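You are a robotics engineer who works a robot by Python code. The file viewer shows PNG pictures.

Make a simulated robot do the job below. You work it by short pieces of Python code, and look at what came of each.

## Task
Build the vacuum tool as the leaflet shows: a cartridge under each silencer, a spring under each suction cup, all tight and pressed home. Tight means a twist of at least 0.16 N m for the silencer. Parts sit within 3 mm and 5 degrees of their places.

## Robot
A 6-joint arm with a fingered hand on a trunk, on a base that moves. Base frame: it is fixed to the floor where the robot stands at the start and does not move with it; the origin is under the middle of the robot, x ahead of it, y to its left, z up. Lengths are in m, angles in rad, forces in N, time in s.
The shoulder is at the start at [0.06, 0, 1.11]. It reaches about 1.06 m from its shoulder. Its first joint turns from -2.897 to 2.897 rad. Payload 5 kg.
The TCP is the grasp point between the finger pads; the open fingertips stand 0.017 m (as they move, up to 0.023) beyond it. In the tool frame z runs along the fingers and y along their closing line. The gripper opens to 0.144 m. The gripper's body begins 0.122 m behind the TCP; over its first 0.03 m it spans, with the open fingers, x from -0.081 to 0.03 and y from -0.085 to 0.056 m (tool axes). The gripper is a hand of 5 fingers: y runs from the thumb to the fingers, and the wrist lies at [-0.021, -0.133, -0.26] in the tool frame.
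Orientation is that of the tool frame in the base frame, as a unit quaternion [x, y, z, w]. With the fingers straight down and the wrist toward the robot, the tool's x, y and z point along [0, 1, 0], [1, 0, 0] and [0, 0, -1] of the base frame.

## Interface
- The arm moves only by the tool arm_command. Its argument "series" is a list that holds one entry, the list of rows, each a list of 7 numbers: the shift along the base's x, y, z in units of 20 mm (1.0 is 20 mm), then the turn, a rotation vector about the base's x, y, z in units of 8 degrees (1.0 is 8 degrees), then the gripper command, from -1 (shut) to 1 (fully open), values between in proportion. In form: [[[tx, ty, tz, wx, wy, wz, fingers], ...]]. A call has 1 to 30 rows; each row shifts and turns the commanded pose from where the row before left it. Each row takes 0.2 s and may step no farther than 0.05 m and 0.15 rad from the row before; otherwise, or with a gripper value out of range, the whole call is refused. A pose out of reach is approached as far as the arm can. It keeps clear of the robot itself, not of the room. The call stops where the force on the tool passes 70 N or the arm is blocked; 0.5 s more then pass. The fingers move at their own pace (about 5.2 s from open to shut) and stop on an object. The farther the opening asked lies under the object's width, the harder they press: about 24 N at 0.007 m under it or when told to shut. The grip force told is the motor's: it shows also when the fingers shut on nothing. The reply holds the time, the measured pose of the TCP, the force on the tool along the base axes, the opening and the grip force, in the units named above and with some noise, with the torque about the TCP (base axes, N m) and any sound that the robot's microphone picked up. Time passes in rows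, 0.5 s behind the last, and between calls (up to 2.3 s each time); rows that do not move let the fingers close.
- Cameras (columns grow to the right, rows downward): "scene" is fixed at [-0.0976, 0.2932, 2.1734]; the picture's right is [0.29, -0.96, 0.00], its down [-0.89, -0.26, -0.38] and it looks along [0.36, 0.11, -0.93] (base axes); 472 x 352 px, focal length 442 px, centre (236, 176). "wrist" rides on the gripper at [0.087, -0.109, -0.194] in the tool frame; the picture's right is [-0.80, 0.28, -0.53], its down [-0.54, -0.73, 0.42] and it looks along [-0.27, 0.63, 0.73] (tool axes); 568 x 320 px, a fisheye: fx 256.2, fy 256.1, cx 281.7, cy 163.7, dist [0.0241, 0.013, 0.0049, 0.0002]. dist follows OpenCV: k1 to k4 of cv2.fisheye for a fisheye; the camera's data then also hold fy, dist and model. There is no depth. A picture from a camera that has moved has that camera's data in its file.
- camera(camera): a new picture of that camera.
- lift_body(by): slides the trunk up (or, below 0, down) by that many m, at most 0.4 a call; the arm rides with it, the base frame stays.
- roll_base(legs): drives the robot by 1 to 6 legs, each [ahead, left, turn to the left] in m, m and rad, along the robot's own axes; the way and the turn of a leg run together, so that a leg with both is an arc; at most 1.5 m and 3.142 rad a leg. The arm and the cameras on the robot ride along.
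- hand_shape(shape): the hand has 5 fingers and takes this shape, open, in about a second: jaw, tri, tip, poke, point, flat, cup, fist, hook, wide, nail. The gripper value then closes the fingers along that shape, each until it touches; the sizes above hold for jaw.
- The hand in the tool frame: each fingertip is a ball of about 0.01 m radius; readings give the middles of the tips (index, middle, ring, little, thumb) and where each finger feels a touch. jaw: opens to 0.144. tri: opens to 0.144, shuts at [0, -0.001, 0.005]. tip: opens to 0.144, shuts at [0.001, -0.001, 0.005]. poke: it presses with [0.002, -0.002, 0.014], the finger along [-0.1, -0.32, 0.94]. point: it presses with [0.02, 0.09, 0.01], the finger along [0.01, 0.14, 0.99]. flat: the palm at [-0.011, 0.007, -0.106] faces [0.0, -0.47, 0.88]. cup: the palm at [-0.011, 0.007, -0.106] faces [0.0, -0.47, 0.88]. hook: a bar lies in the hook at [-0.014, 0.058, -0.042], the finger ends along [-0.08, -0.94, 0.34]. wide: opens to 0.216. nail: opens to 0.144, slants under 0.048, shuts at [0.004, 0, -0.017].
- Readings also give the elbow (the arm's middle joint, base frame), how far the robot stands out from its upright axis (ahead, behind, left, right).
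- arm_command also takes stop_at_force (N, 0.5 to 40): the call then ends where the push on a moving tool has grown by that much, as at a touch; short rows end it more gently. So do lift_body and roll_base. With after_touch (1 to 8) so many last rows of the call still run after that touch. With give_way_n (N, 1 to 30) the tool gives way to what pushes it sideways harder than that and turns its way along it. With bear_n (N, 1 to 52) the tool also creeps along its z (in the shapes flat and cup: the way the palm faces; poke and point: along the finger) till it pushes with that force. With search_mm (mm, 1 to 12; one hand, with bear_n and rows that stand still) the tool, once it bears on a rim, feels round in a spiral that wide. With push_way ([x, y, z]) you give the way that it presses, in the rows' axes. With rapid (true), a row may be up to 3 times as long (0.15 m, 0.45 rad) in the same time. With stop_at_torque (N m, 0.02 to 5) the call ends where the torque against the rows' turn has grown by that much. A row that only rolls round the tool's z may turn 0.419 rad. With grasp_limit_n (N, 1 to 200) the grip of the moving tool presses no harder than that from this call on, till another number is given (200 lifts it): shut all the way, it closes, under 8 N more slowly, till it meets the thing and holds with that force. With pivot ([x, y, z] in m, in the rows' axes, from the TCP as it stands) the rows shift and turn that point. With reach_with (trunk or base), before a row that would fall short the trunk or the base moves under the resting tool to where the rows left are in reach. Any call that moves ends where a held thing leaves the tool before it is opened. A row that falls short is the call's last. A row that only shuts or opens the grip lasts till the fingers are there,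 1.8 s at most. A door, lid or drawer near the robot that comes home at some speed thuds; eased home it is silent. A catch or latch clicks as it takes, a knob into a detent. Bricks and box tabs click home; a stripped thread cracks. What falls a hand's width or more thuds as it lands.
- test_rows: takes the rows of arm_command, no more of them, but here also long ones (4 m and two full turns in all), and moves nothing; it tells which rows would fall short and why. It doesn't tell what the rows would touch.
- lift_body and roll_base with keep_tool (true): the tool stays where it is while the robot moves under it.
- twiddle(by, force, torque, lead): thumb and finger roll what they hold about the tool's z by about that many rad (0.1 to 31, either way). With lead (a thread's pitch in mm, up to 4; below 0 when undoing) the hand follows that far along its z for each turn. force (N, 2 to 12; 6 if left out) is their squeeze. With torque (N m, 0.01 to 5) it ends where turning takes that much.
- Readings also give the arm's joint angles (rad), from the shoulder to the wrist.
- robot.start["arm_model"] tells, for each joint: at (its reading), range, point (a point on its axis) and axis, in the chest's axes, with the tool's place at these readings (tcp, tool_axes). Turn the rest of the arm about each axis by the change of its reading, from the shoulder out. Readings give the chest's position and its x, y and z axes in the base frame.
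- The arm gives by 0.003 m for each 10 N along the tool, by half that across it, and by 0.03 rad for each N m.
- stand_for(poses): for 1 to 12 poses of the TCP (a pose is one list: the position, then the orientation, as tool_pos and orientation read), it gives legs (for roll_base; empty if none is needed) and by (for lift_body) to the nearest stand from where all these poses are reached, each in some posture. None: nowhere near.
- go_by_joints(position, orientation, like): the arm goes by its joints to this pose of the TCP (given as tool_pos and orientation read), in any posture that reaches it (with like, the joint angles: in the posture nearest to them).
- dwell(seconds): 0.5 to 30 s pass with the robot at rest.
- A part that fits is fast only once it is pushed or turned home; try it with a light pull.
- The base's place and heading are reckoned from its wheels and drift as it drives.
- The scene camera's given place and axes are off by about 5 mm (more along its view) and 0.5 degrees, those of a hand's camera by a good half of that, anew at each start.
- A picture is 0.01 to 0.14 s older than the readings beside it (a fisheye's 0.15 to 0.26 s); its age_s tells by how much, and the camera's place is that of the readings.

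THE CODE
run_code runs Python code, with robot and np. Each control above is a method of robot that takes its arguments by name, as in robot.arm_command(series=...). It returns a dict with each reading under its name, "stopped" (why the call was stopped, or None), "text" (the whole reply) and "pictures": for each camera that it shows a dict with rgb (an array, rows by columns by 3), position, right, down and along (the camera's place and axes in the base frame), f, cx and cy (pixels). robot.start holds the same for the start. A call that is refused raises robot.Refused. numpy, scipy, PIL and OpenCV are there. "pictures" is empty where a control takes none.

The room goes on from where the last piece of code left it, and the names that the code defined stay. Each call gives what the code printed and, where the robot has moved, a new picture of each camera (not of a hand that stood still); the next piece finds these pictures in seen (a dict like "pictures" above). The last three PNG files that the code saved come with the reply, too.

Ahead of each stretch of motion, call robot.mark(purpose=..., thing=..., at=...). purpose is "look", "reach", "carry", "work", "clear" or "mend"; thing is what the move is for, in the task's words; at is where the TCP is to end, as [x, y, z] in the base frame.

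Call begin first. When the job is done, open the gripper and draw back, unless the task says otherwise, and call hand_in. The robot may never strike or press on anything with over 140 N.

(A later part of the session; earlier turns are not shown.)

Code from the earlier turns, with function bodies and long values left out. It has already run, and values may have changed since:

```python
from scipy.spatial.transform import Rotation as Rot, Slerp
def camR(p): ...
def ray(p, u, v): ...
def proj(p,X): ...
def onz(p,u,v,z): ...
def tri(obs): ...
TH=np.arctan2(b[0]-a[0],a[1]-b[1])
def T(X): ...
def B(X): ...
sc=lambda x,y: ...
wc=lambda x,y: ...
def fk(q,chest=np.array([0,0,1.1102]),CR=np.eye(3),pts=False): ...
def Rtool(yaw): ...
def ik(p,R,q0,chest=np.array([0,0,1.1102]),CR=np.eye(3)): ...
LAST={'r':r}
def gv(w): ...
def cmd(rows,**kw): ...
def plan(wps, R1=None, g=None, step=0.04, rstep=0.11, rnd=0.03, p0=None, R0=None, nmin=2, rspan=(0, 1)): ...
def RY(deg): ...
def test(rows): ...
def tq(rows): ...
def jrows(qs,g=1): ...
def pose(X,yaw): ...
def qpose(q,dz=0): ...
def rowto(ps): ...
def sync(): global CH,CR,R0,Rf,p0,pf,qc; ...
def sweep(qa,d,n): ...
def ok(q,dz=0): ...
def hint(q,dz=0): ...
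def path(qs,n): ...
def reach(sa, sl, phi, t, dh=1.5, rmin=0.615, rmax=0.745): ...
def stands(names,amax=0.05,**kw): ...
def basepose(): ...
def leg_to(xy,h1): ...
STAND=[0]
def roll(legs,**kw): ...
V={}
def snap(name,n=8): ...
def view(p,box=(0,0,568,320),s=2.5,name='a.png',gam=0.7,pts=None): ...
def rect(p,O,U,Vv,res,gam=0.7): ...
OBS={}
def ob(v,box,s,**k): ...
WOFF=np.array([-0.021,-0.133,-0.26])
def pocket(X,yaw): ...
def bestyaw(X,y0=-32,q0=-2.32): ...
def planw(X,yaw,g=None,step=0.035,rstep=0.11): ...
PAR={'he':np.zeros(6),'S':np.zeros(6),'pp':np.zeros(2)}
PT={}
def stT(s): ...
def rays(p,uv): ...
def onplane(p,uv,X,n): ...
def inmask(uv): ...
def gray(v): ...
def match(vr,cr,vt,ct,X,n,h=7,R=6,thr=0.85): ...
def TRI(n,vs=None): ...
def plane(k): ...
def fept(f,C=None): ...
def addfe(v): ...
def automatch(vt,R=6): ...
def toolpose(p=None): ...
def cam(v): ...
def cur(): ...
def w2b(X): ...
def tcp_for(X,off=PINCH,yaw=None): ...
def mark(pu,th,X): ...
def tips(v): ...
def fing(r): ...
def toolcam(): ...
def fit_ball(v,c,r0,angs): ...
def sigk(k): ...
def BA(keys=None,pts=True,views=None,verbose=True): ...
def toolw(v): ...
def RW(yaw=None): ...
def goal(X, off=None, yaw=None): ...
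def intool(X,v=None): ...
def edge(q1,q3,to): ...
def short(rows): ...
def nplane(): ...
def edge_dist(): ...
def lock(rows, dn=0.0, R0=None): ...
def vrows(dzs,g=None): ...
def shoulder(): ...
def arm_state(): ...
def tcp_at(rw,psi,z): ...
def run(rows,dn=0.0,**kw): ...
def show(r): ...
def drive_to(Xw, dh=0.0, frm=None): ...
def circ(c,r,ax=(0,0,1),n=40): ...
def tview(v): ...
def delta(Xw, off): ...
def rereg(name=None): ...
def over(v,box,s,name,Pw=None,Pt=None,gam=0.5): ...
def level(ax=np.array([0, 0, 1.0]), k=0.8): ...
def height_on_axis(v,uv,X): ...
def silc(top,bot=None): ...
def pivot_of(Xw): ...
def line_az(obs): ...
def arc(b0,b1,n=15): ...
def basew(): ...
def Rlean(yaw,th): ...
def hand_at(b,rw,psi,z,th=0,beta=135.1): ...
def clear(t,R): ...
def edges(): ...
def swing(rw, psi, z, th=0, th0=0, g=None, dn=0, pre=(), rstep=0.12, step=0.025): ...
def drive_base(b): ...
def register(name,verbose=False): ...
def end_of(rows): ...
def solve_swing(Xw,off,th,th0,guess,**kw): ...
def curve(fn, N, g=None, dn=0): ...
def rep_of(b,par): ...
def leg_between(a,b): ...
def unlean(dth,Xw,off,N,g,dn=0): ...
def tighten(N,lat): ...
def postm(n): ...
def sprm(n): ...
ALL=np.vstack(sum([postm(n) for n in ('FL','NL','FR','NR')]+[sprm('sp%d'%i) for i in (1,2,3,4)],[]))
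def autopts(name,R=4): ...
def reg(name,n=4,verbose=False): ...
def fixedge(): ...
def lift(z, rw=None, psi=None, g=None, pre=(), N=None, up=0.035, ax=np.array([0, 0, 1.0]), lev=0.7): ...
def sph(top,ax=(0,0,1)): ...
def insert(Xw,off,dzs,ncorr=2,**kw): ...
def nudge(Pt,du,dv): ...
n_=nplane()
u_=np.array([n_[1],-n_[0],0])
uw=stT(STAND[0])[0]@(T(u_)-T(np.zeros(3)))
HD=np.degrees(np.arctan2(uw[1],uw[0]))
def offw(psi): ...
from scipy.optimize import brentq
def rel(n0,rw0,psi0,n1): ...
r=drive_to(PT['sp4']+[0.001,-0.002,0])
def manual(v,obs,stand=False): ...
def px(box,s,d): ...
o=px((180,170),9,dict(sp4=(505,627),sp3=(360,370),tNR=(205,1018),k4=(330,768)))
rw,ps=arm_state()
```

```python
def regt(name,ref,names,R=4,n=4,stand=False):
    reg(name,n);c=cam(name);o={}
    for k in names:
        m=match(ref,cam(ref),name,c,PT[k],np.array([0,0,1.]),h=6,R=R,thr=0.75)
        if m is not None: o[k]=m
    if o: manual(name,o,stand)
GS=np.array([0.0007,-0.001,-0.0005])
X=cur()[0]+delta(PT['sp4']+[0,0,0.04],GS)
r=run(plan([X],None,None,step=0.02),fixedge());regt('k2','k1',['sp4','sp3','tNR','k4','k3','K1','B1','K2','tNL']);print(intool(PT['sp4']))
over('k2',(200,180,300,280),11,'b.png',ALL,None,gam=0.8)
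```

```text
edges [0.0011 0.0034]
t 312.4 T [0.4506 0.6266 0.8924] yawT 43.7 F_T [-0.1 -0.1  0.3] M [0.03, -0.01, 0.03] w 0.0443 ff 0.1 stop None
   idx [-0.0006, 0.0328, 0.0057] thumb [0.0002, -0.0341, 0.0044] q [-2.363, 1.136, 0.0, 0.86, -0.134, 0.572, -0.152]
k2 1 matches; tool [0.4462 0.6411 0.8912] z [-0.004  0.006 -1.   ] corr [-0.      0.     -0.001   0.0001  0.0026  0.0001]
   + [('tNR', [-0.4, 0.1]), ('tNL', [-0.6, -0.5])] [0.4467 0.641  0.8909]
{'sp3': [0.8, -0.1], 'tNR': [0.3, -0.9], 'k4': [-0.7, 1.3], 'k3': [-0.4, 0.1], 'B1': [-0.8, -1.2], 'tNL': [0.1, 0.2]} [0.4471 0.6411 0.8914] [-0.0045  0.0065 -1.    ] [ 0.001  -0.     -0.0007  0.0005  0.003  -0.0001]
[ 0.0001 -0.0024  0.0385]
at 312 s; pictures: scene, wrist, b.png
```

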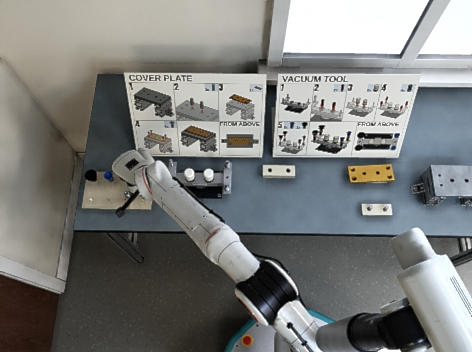

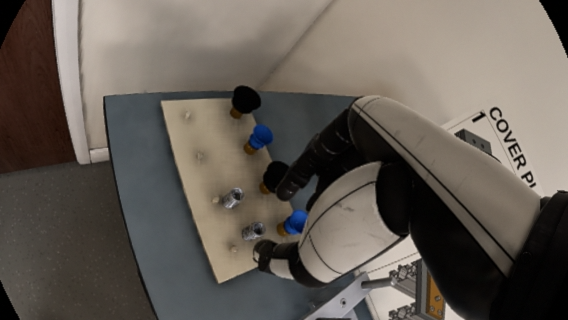

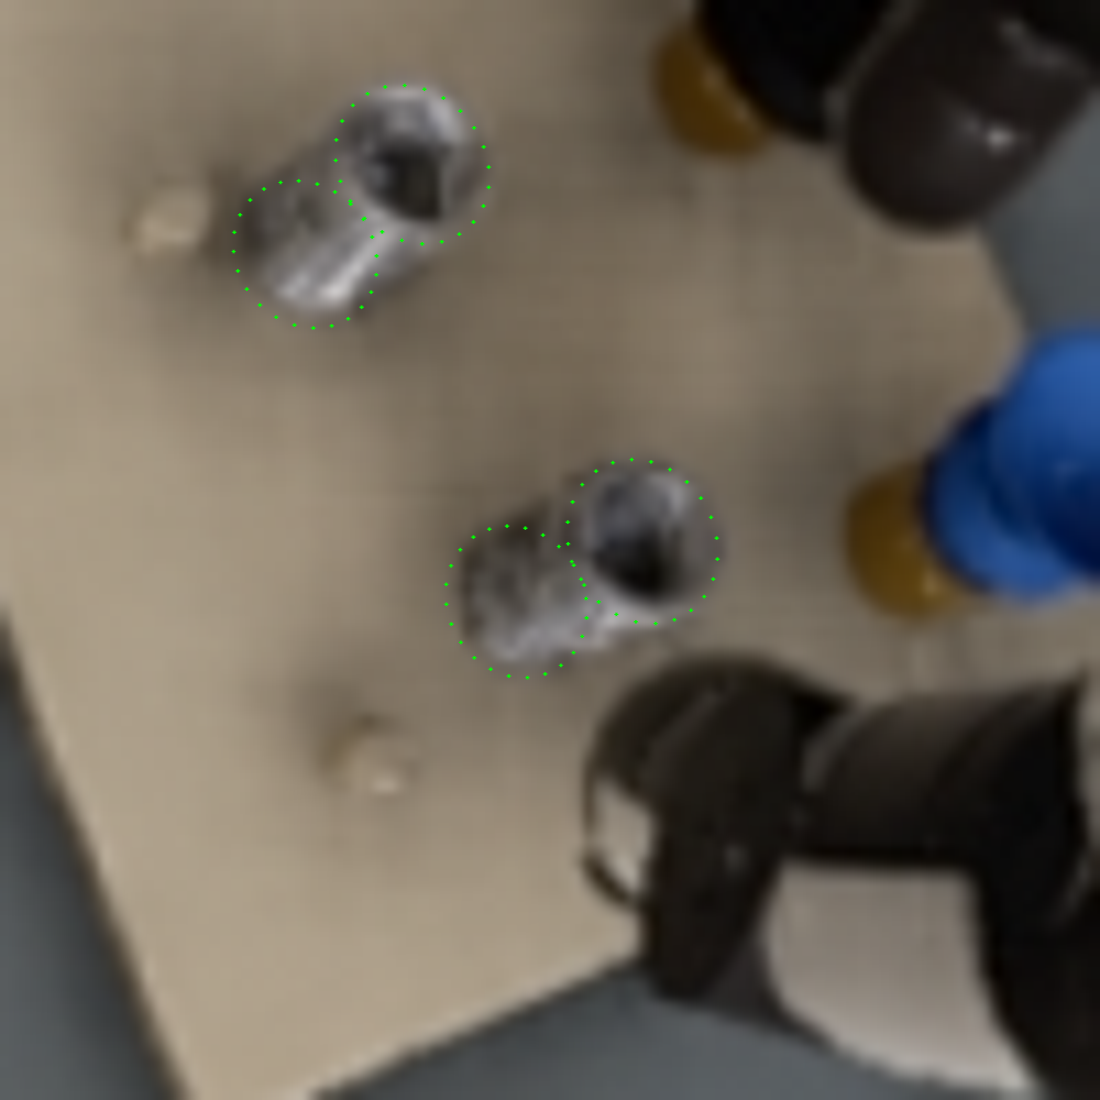

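```python
X=cur()[0]+delta(PT['sp4']+[0,0,0.0005],GS)
r=run(plan([X],None,gv(0.022),step=0.012),0.0,stop_at_force=4)
if r['stopped'] is None and abs(r['fingertips'][0][0])<0.0035: r=cmd(vrows([0],gv(0.009)),grasp_limit_n=6)
fing(r);regt('k3','k2',['sp3','tNR','k3','K1','B1','tNL']);print(intool(PT['sp4']))
over('k3',(230,180,310,260),14,'b.png',sprm('sp4'),None)
```

```text
t 314.5 T [0.4499 0.6254 0.8547] yawT 43.2 F_T [ 0.1 -0.  -1.1] M [-0.01, 0.03, 0.01] w 0.0225 ff 0.1 stop None
   idx [0.0013, 0.0201, 0.0046] thumb [0.0, -0.0223, 0.0044] q [-2.363, 1.194, 0.0, 0.846, -0.134, 0.522, -0.12]
t 315.6 T [0.45   0.6255 0.8552] yawT 43.2 F_T [ 0.6 -0.4  0.8] M [0.02, -0.02, -0.03] w 0.0169 ff 5.8 stop None
   | mean force: [-0.01, 0.06, 0.12]
   | touch: [[-0.0007, 0.0081, 0.0043], -, -, -, [0.0021, -0.0078, 0.0039]]
   idx [0.0003, 0.016, 0.0053] thumb [0.0003, -0.0165, 0.0041] mid [-0.0125, -0.0055, -0.0722] ring [-0.0354, -0.0093, -0.084]
k3 5 matches; tool [0.4465 0.6398 0.8528] z [-0.004  0.004 -1.   ] corr [-0.     -0.0002 -0.0011 -0.0005  0.0026 -0.0003]
   + [('tNL', [-0.2, -0.4])] [0.4468 0.6396 0.8527]
{'sp3': [-0.0, 0.0], 'k3': [-1.0, 0.0], 'B1': [0.2, -0.3], 'tNL': [0.0, 0.2]} [0.447  0.6399 0.8528] [-0.0043  0.0047 -1.    ] [ 0.0004 -0.0001 -0.0011 -0.0001  0.0026 -0.0005]
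[ 0.0012 -0.0015 -0.0001]
at 316 s; pictures: scene, wrist, b.png
```

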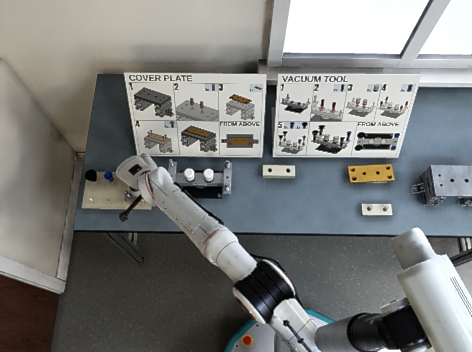

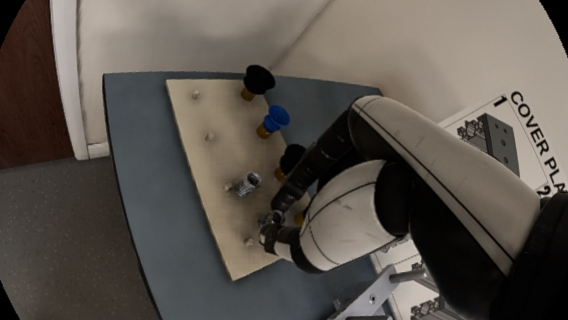

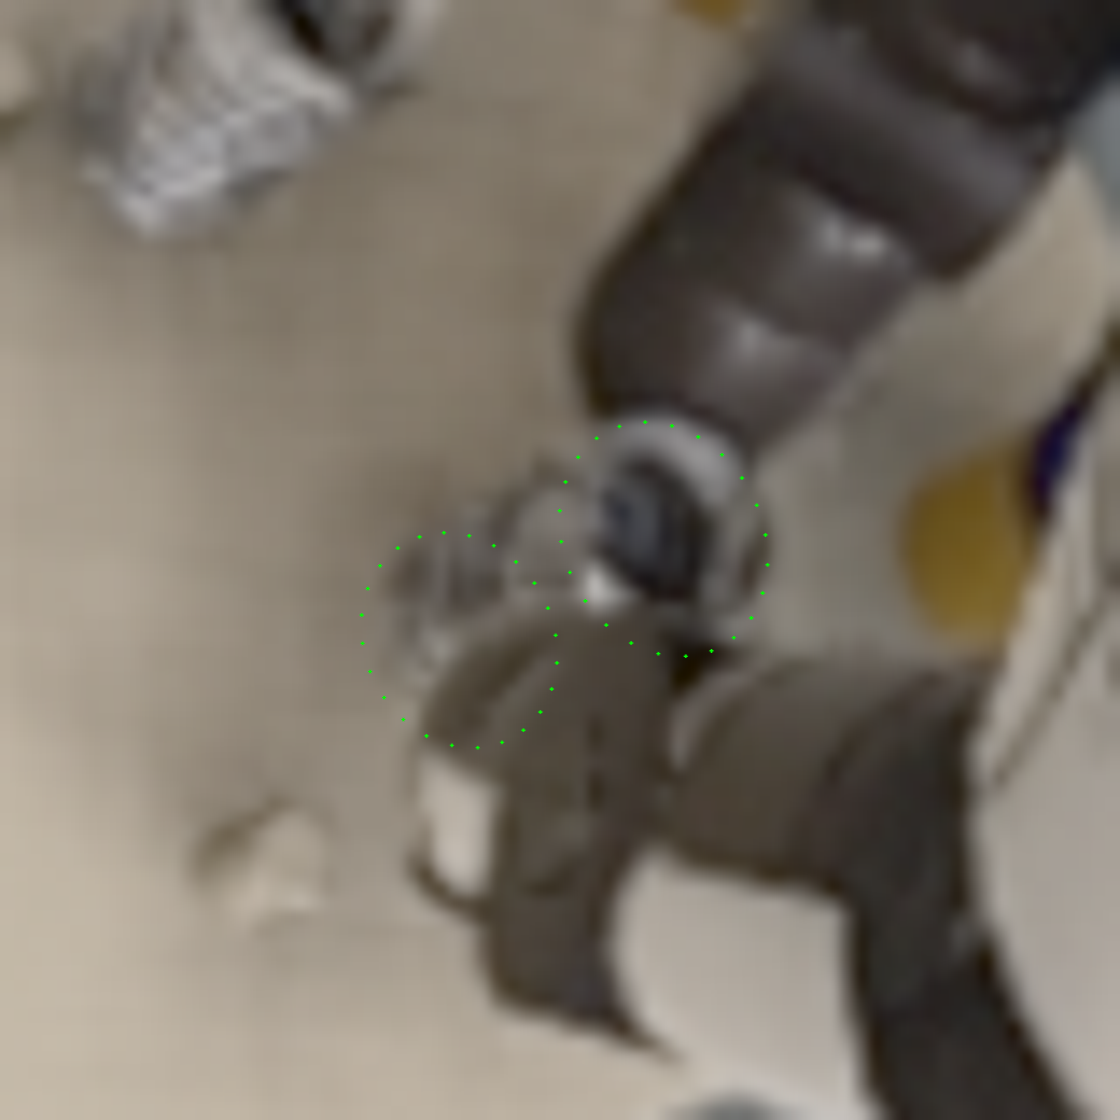

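```python
def aim(n,off=(0,0,0)):
    global HD
    n_=nplane();u_=np.array([n_[1],-n_[0],0]);uw=stT(STAND[0])[0]@(T(u_)-T(np.zeros(3)));HD=np.degrees(np.arctan2(uw[1],uw[0]))
    rw,ps=arm_state();tp,tR=toolw(LAST['v']);PT['_']=tp+tR@np.array(off);o=rel('_',rw,ps,n);PT.pop('_');return o
rw,ps=aim('NL',[0.0007,-0.0005,0]);print(rw,ps)
mark('carry','spring',w2b(PT['NL']+[0,0,-0.012]))
r=lift(0.9655,max(rw,0.664),ps,up=0.085)
reg('k4');print(intool(PT['NL']),arm_state())
SPT=np.array([0.0007,-0.0005,0.0]);SPB=SPT+[0,0,0.028]
over('k4',(230,180,310,260),14,'b.png',ALL,sph(SPT));view(cam('k4'),(230,180,310,260),14,'a.png',0.6)
```

```text
0.663 -34.0
edges [0.0019 0.0028]
t 318.9 T [0.4502 0.5174 0.9654] yawT 10.3 F_T [ 0.8  0.2 -0.9] M [0.03, -0.02, -0.02] w 0.015 ff 6.1 stop None
   | touch: [[0.0002, 0.0093, 0.0045], -, -, -, [0.0038, -0.0076, 0.0044]]
   idx [0.0001, 0.0173, 0.0052] thumb [0.0008, -0.0173, 0.0037] q [-2.363, 0.815, 0.0, 1.25, -0.803, 0.705, 0.836]
k4 88 matches; tool [0.449  0.531  0.9654] z [-0.001 -0.001 -1.   ] corr [ 0.001  -0.0012 -0.0015  0.0001  0.002  -0.0016]
   + [('tFR', [0.4, 0.3]), ('tNR', [0.4, 0.4]), ('tNL', [0.7, -0.1])] [0.449  0.5311 0.9655]
[ 0.0025 -0.003   0.038 ] (np.float64(0.663851147337556), np.float64(-33.794971445623446))
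at 319 s; pictures: scene, wrist, b.png, a.png
```

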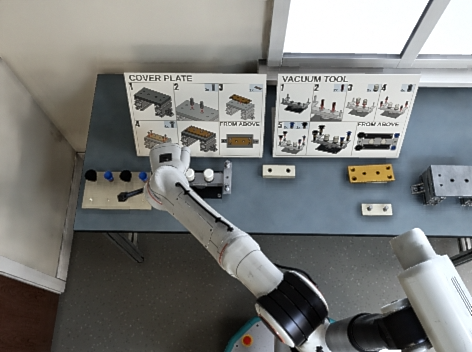

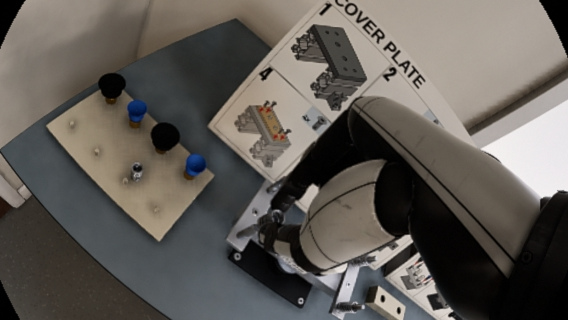

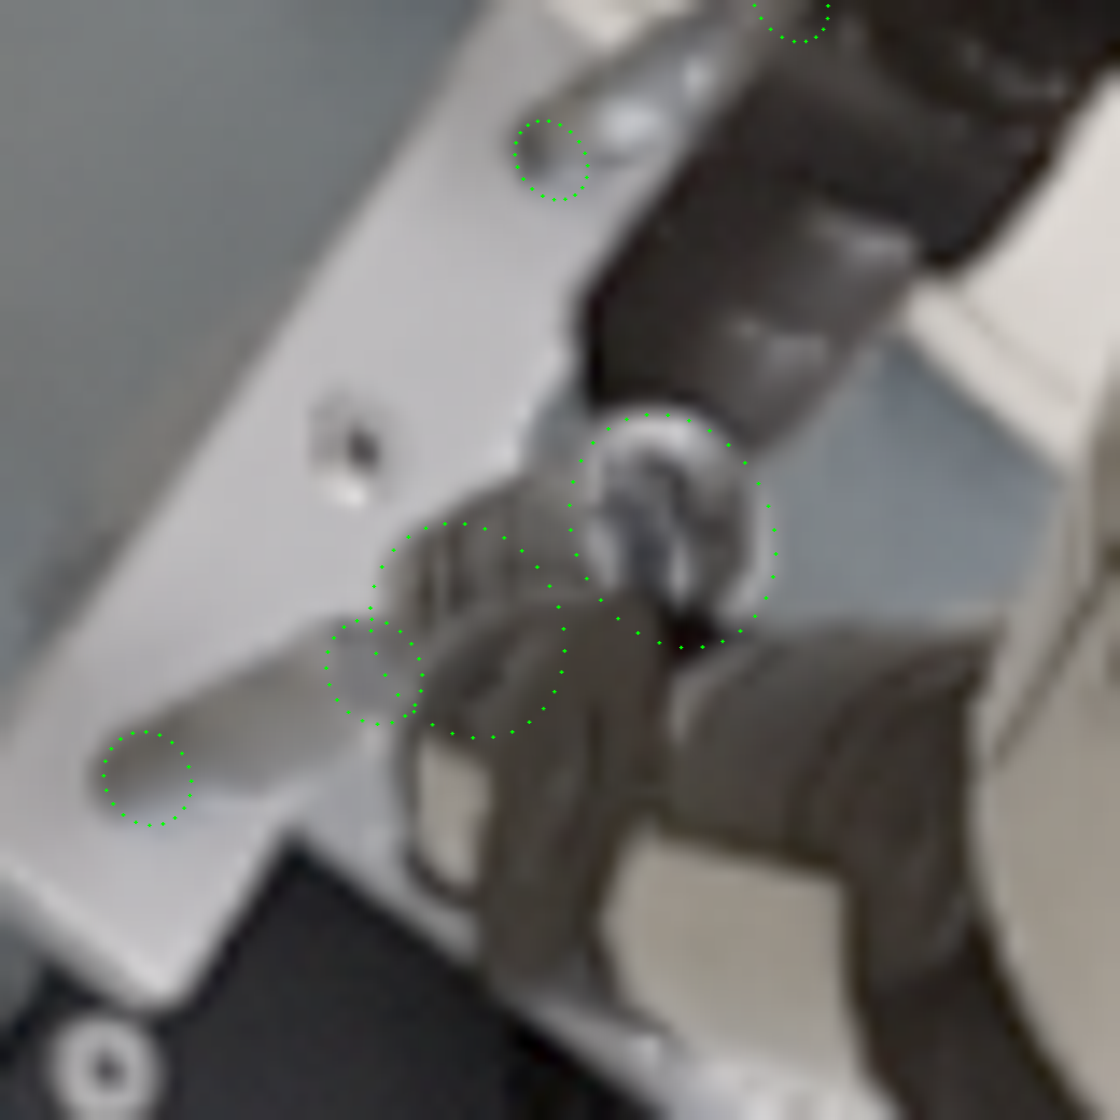

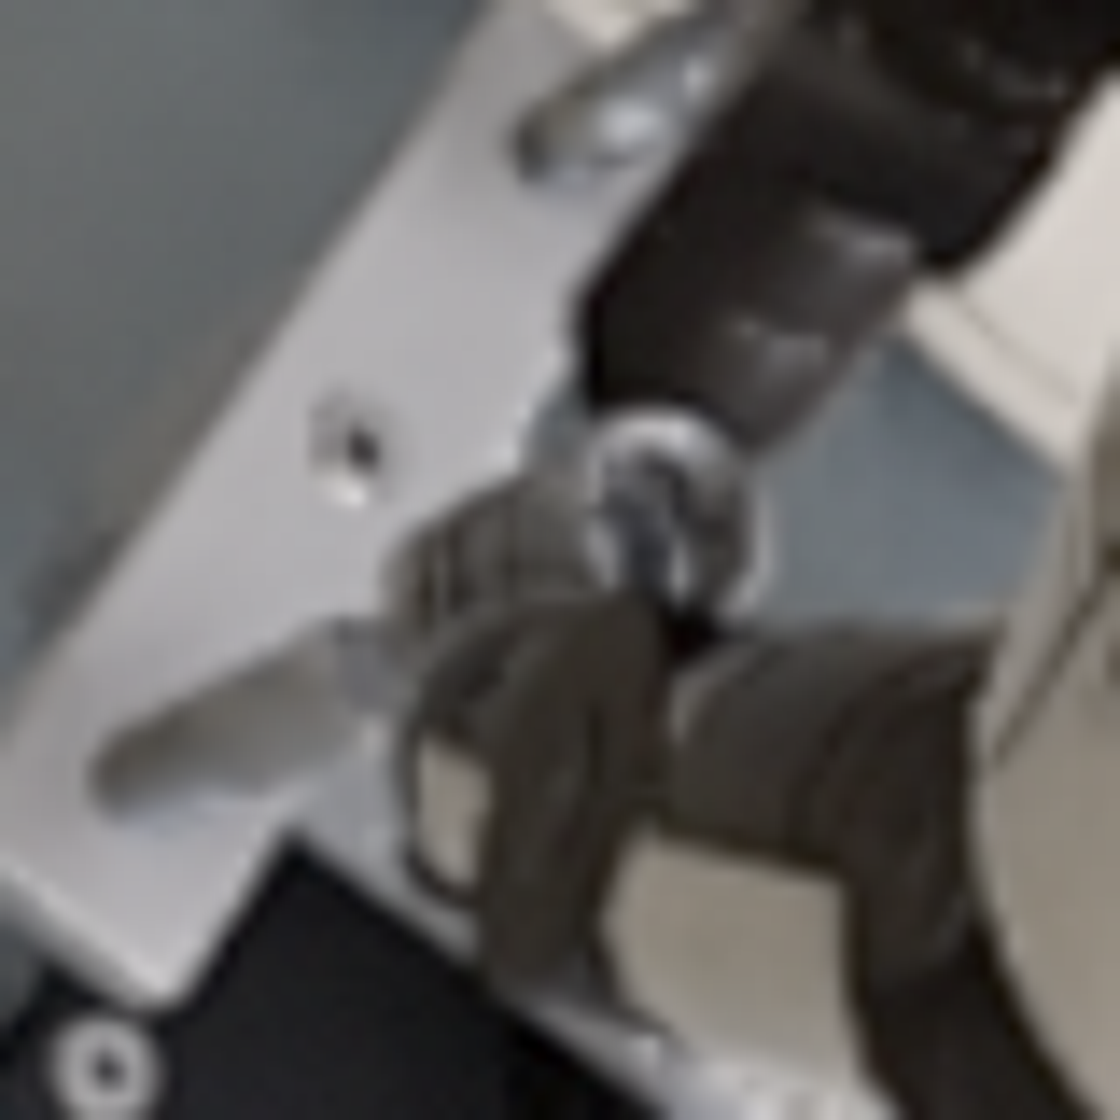

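```python
SPB=nudge(SPB,0.4,-0.2);SPT=nudge(SPT,0.1,-0.4)
X=cur()[0]+delta(PT['NL']+[0,0,0.0035],SPB)
r=run(plan([X],None,None,step=0.01),fixedge());reg('k5');e=intool(PT['NL'])-SPB;print(e)
over('k5',(230,180,310,260),14,'a.png',ALL,sph(SPT,SPB-SPT))
if np.hypot(*e[:2])<0.002:
    r=insert(PT['NL'],SPB,[.001,.0015,.002,.002,.0025,.004]+[.005]*5+[.004,e[2]-0.002],stop_at_force=2.5)
    reg('k6');print(intool(PT['NL'])-SPB)
    over('k6',(230,180,310,260),14,'b.png',ALL,sph(SPT,SPB-SPT))
```

```text
edges [0.0011 0.0028]
t 319.8 T [0.4484 0.5196 0.9592] yawT 11.2 F_T [ 0.1 -0.4 -0.4] M [0.0, -0.01, 0.02] w 0.015 ff 6.1 stop None
   | touch: [[-0.0001, 0.0079, 0.0049], -, -, -, [0.0025, -0.0069, 0.004]]
   idx [0.0001, 0.0173, 0.0052] thumb [0.0008, -0.0173, 0.0037] q [-2.365, 0.82, 0.0, 1.258, -0.799, 0.686, 0.831]
k5 86 matches; tool [0.4458 0.5321 0.9595] z [-0.001 -0.007 -1.   ] corr [ 0.0017 -0.0016  0.0003 -0.0022 -0.0003 -0.0021]
   + [('tFR', [0.4, 0.2]), ('tNR', [0.7, 0.1]), ('tNL', [0.5, 0.2])] [0.4457 0.5323 0.9598]
[0.0006 0.0001 0.0043]
t 322.7 T [0.4456 0.5202 0.9163] yawT 11.2 F_T [-0.7 -0.9  1.7] M [-0.01, -0.04, 0.01] w 0.0138 ff 5.5 stop None
   | touch: [[-0.0005, 0.0088, 0.0054], -, -, -, [0.0011, -0.0073, 0.0036]]
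   idx [0.0022, 0.0172, 0.006] thumb [0.0014, -0.0156, 0.0034] q [-2.367, 0.878, 0.0, 1.271, -0.853, 0.62, 0.934]
k6 95 matches; tool [0.4449 0.5328 0.916 ] z [-0.002 -0.006 -1.   ] corr [ 0.0025 -0.0007  0.0005  0.      0.0003  0.0017]
   + [('tFR', [0.7, 0.3]), ('tNR', [0.5, 0.3]), ('tNL', [0.5, 0.2])] [0.4448 0.533  0.9162]
[-0.0005  0.0008 -0.0393]
at 323 s; pictures: scene, wrist, a.png, b.png
```

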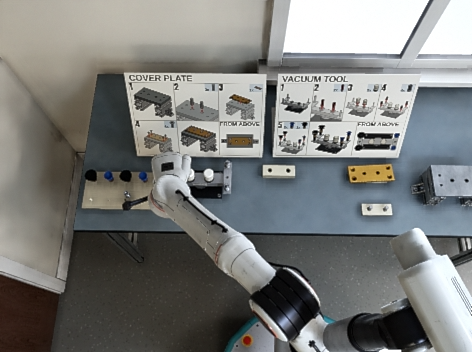

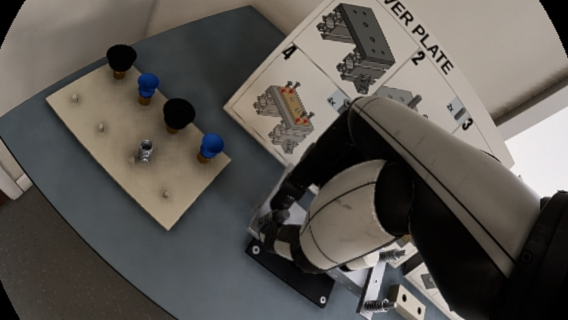

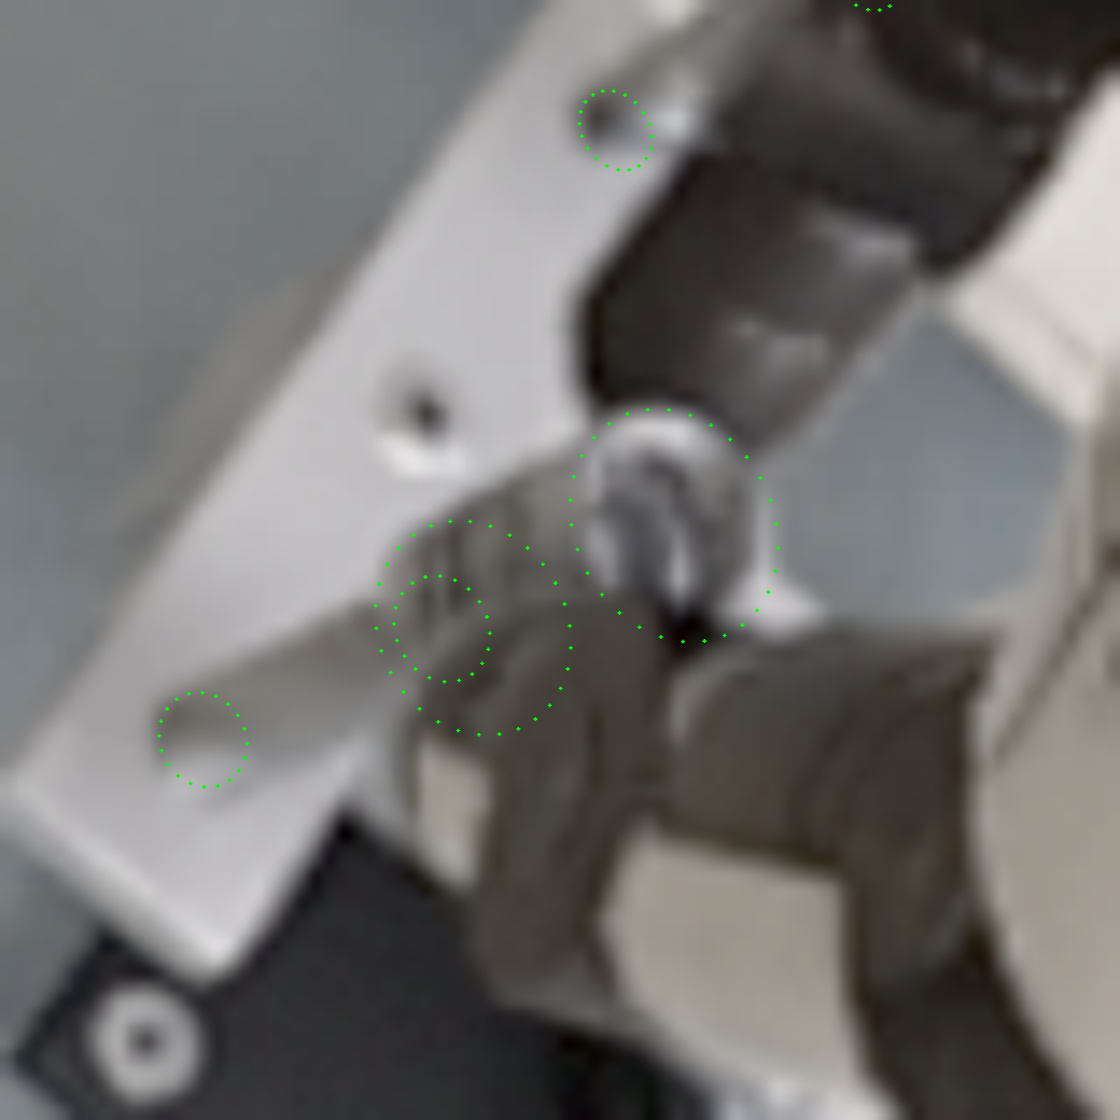

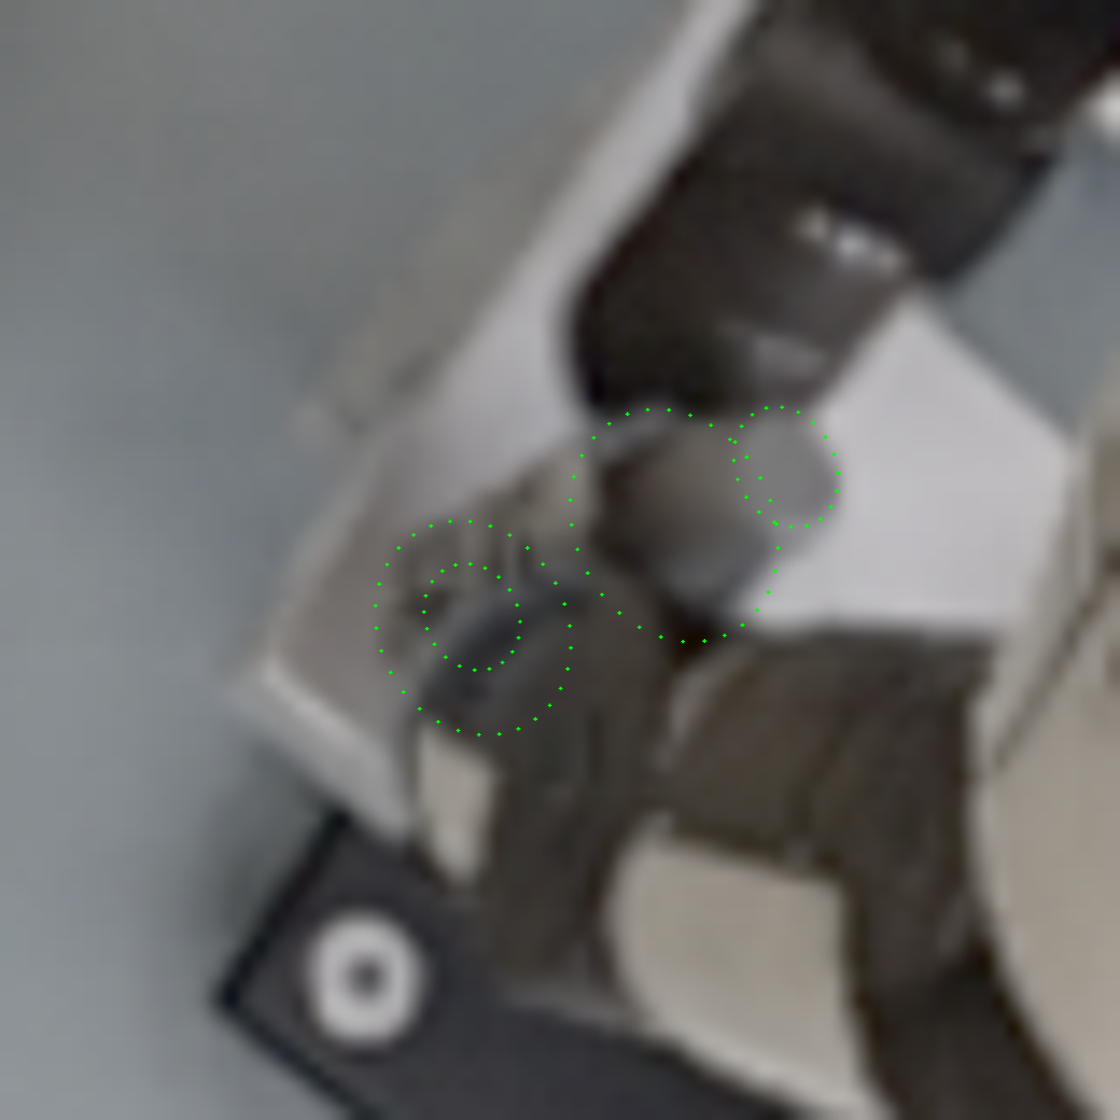

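```python
def arc(zmid,rw,psi,zend,up,kdown=0.55,g=None,pre=(),lev=0.7,ax=np.array([0,0,1.]),step=0.018,down=0.0,test=False):
    # rise, swing with the wrist in the arm's plane, sink: one rounded path
    g=LAST['g'] if g is None else g;r0,ps0=arm_state();p,R=cur();n=nplane();u=np.array([n[1],-n[0],0]);p=p+[0,0,sum(pre)];w0=p+R@WOFF;dn=fixedge();lv=Rot.from_matrix(level(ax,lev)@R.T).as_rotvec()
    if np.linalg.norm(lv)<0.003: lv*=0
    Lh=np.hypot(np.radians(psi-ps0)*0.17,rw-r0)
    K=np.array([[0,p[2]],[0,p[2]+up],[min(.3*Lh,.02),zmid],[kdown*Lh,zmid],[Lh,zend+down],[Lh,zend-1e-6]]);s=np.r_[0,np.cumsum(np.linalg.norm(np.diff(K,axis=0),axis=1))]
    ss=np.linspace(0,s[-1],400);C=np.array([np.interp(ss,s,K[:,k]) for k in (0,1)]).T;m=max(1,int(0.008/ss[1]))
    Cp=np.vstack([2*C[0]-C[m:0:-1],C,2*C[-1]-C[-2:-m-2:-1]]);C=np.array([np.convolve(Cp[:,k],np.ones(2*m+1)/(2*m+1),'valid') for k in (0,1)]).T
    N=int(np.ceil(s[-1]/step))+2
    def at(f):
        k=np.interp(f*s[-1],ss,C[:,0])/Lh
        Rs=Rot.from_euler('z',(psi-ps0)*k,degrees=True).as_matrix()@Rot.from_rotvec(lv*k).as_matrix()@R
        X=w0+u*(rw-r0)*k+n*dn*min(1,(4*f if dn>0 else 3*k))-Rs@WOFF;X[2]=np.interp(f*s[-1],ss,C[:,1]);return X,Rs
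    w=np.array([min(1,(i+.7)/2.7,(N-i-.3)/2.7) for i in range(N)]);Q=[at(f) for f in np.minimum(1,np.r_[0,np.cumsum(w)]/w.sum())]
    rows=vrows(pre,g)+[list((b[0]-a[0])/.02)+list(Rot.from_matrix(b[1]@a[1].T).as_rotvec()/np.radians(8))+[g] for a,b in zip(Q[:-1],Q[1:])]
    s_=short(rows)
    if test: return s_,np.array([T(q[0]) for q in Q])
    if isinstance(s_,tuple): raise RuntimeError(str(s_))
    r=cmd(rows);print('   q',r['joint angles']);fing(r);return r
rw,ps=aim('sp3',[0.0007,-0.001,0]);print(rw,ps)
s_,P_=arc(0.957,rw,ps,0.895,0.032,g=gv(0.045),test=True);print(s_);print(P_)
```

```text
0.759 15.3
edges [0.0025 0.0014]
every row is in reach
[[0.4452 0.5184 0.9155]
 [0.4452 0.5184 0.9202]
 [0.4452 0.5184 0.9315]
 [0.4458 0.5212 0.9477]
 [0.4484 0.5364 0.9556]
 [0.4505 0.5535 0.957 ]
 [0.4518 0.5705 0.957 ]
 [0.4521 0.587  0.957 ]
 [0.4516 0.6028 0.9569]
 [0.4505 0.6158 0.9496]
 [0.4491 0.6273 0.9384]
 [0.4474 0.6382 0.9272]
 [0.4452 0.6486 0.9161]
 [0.4428 0.6584 0.9049]
 [0.4411 0.6643 0.8979]
 [0.4403 0.6667 0.895 ]]
at 323 s; pictures: scene, wrist
```

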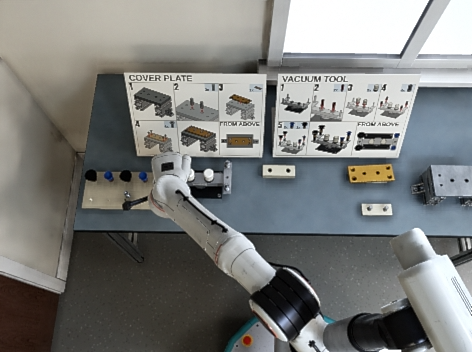

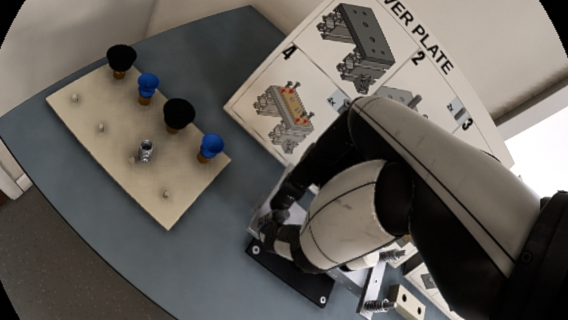

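```python
mark('clear','spring',cur()[0])
r=cmd(vrows([0],gv(0.045)),grasp_limit_n=20);fing(r)
mark('reach','spring',w2b(PT['sp3']))
r=arc(0.957,rw,ps,0.895,0.032)
regt('l1','k2',['sp3','tNR','k3','k4','K1','B1','tNL']);print(intool(PT['sp3']))
over('l1',(200,180,300,280),11,'b.png',sprm('sp3'),None,gam=0.8)
```

```text
t 324.4 T [0.4455 0.5202 0.916 ] yawT 11.2 F_T [ 0.2 -0.7 -0.1] M [-0.03, 0.03, 0.0] w 0.0465 ff 0.1 stop None
   | mean force: [0.2, -0.05, 0.39]
   idx [-0.0002, 0.0333, 0.0064] thumb [0.0, -0.033, 0.0046] mid [-0.0132, -0.0072, -0.0695] ring [-0.0351, -0.0111, -0.0783]
edges [0.0025 0.0014]
t 328.0 T [0.4428 0.6681 0.896 ] yawT 59.6 F_T [-0.8  0.2 -0.1] M [0.0, -0.02, -0.01] w 0.0465 ff 0.2 stop None
   q [-2.365, 1.349, 0.0, 0.454, 0.037, 0.838, -0.637]
   idx [0.0004, 0.033, 0.0065] thumb [0.0, -0.033, 0.0046] mid [-0.0119, -0.0062, -0.0673] ring [-0.0352, -0.0092, -0.0782]
l1 0 matches; tool [0.4392 0.6832 0.8945] z [ 0.003  0.004 -1.   ] corr [0. 0. 0. 0. 0. 0.]
   + [('tNL', [0.5, -0.8])] [0.4388 0.6826 0.894 ]
{'k3': [0.2, -0.1], 'tNL': [-0.2, 0.1]} [0.4386 0.6828 0.8943] [ 0.0026  0.004  -1.    ] [-0.0004 -0.0003 -0.0001  0.0001  0.0009 -0.0011]
[ 0.001  -0.0033  0.0414]
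at 328 s; pictures: scene, wrist, b.png
```

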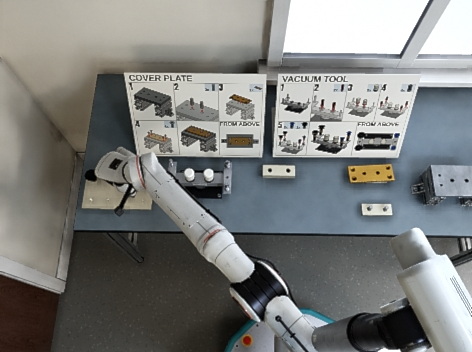

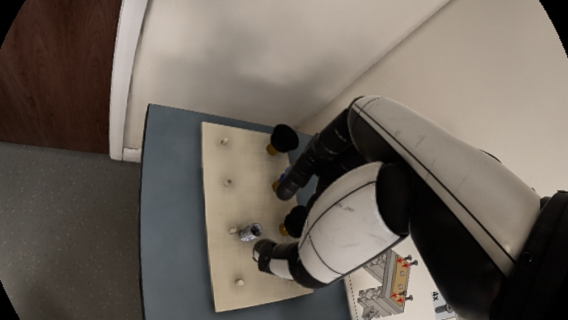

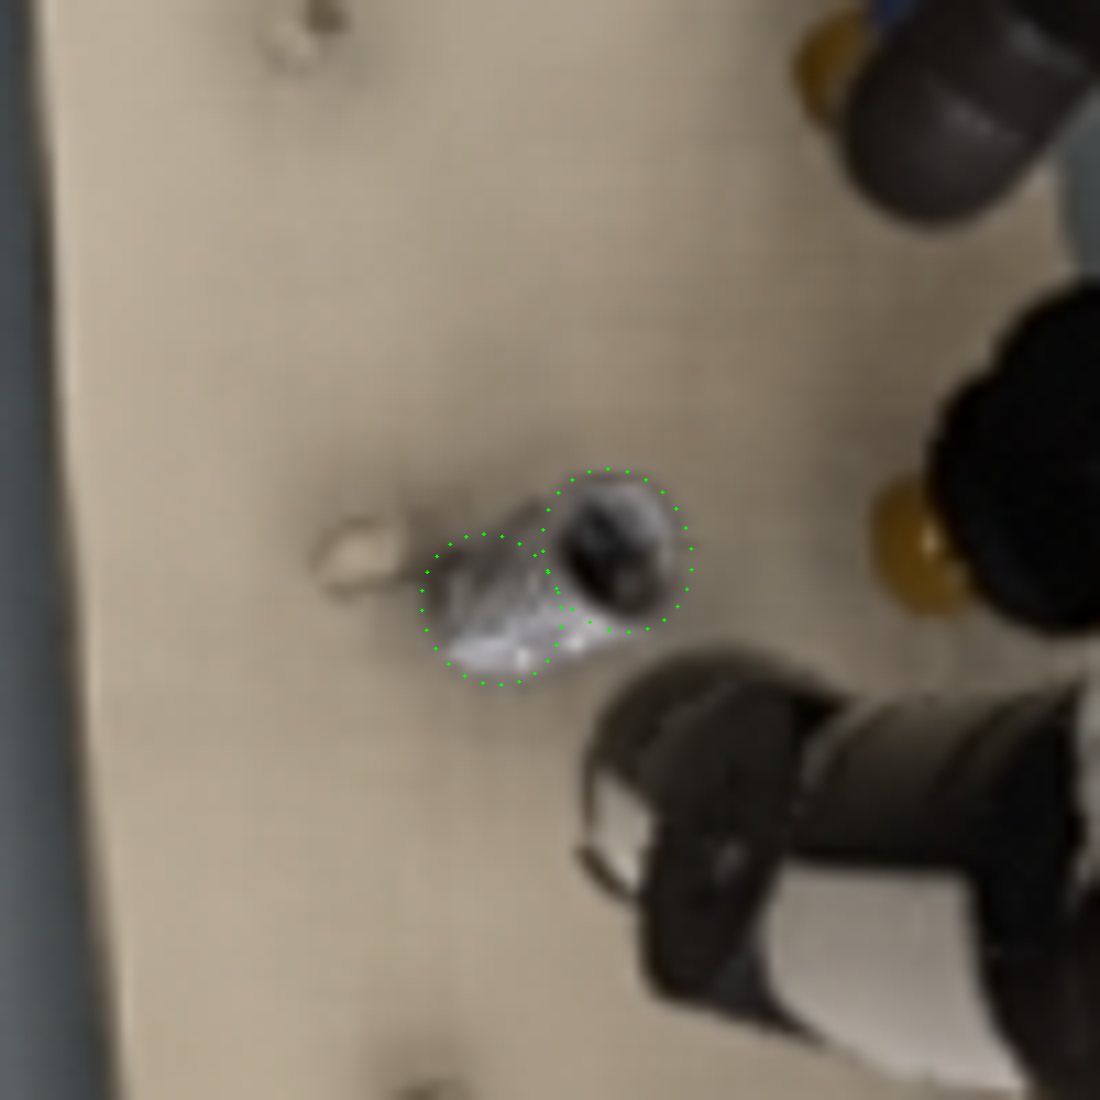

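```python
X=cur()[0]+delta(PT['sp3']+[0,0,0.0005],GS)
r=run(plan([X],None,gv(0.022),step=0.012),fixedge(),stop_at_force=4)
if r['stopped'] is None and abs(r['fingertips'][0][0])<0.0035: r=cmd(vrows([0],gv(0.009)),grasp_limit_n=6)
fing(r);regt('l2','l1',['tNR','k3','k4','K1','tNL']);print(intool(PT['sp3']))
over('l2',(230,180,310,260),14,'b.png',sprm('sp3'),None)
```

```text
edges [0.0008 0.0034]
t 331.1 T [0.4415 0.6677 0.854 ] yawT 59.0 F_T [ 0.2 -0.7 -0.5] M [-0.01, -0.01, -0.01] w 0.0205 ff 0.0 stop None
   idx [0.0012, 0.0199, 0.0064] thumb [0.0007, -0.0225, 0.0039] q [-2.365, 1.393, 0.0, 0.475, 0.07, 0.764, -0.627]
t 332.2 T [0.4406 0.6658 0.8535] yawT 59.0 F_T [0.8 0.1 0.7] M [0.01, 0.01, 0.01] w 0.012 ff 6.3 stop None
   | mean force: [-0.18, 0.06, -0.23]
   | touch: [[-0.0004, 0.0074, 0.005], -, -, -, [0.0011, -0.007, 0.004]]
   idx [0.0008, 0.0146, 0.0057] thumb [-0.0002, -0.0164, 0.0042] mid [-0.012, -0.0046, -0.0743] ring [-0.035, -0.0096, -0.0859]
l2 0 matches; tool [0.4372 0.6805 0.8528] z [ 0.     0.002 -1.   ] corr [0. 0. 0. 0. 0. 0.]
   + [('tNL', [1.3, -0.4])] [0.4361 0.6803 0.8521]
{'tNL': [0.1, 0.0]} [0.4361 0.6807 0.8524] [-0.0008  0.0023 -1.    ] [-0.0008  0.0001 -0.0002 -0.0001  0.0012  0.001 ]
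[-0.0001 -0.     -0.0005]
at 332 s; pictures: scene, wrist, b.png
```

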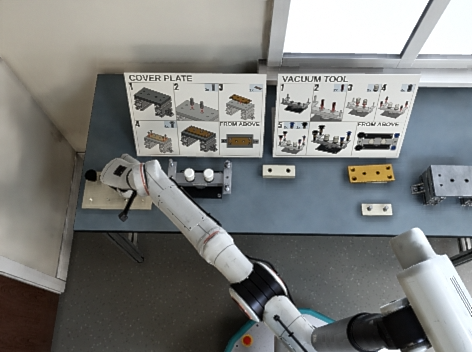

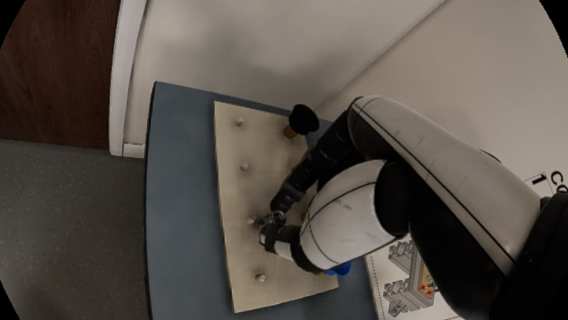

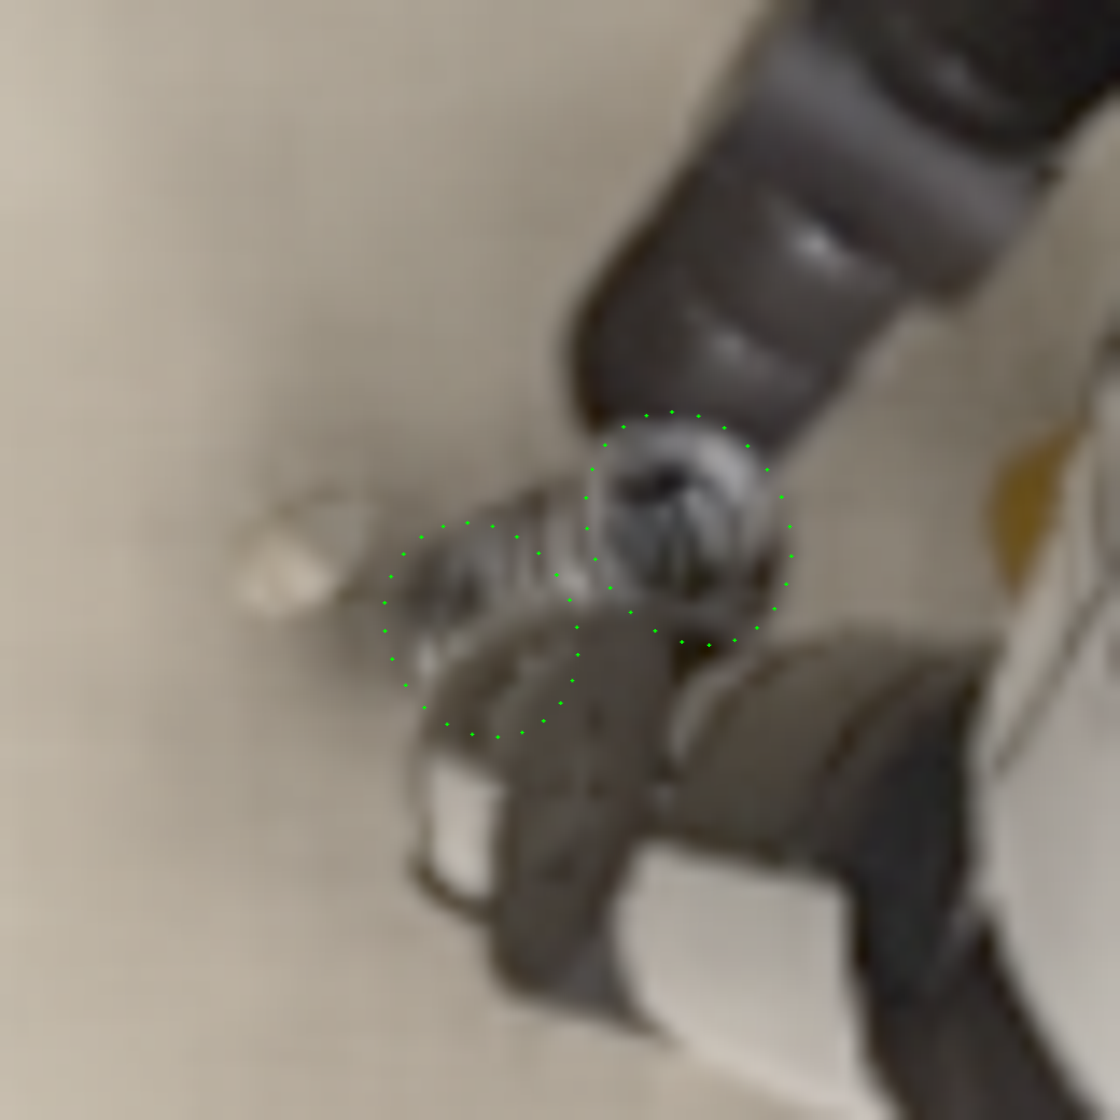

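```python
rw,ps=aim('FL',[0.0003,-0.0003,0]);print(rw,ps)
mark('carry','spring',w2b(PT['FL']+[0,0,-0.012]))
r=lift(0.967,rw,ps,up=0.075)
reg('l3');print(intool(PT['FL']),arm_state())
SPT=np.array([0.0002,-0.0003,0.0]);SPB=SPT+[0,0,0.028]
over('l3',(230,180,310,260),14,'b.png',ALL,sph(SPT));view(cam('l3'),(230,180,310,260),14,'a.png',0.6)
```

```text
0.762 -63.7
edges [0.0022 0.0022]
t 336.7 T [0.5271 0.5196 0.9675] yawT -19.8 F_T [-0.4 -0.1 -0.8] M [0.05, -0.02, 0.0] w 0.0125 ff 5.8 stop None
   | touch: [[0.0, 0.0078, 0.0048], -, -, -, [0.0007, -0.0075, 0.0043]]
   idx [0.0012, 0.0162, 0.0063] thumb [0.0, -0.016, 0.0041] q [-2.367, 1.299, 0.0, 0.372, -1.026, 1.436, 0.843]
l3 175 matches; tool [0.5261 0.5345 0.9663] z [ 0.003  0.003 -1.   ] corr [ 0.0031 -0.0004  0.      0.0032 -0.0015 -0.0012]
   + [('tFR', [0.2, -0.1])] [0.5261 0.5345 0.9663]
[-0.0019 -0.004   0.0388] (np.float64(0.7629742565603344), np.float64(-63.941524587417284))
at 337 s; pictures: scene, wrist, b.png, a.png
```

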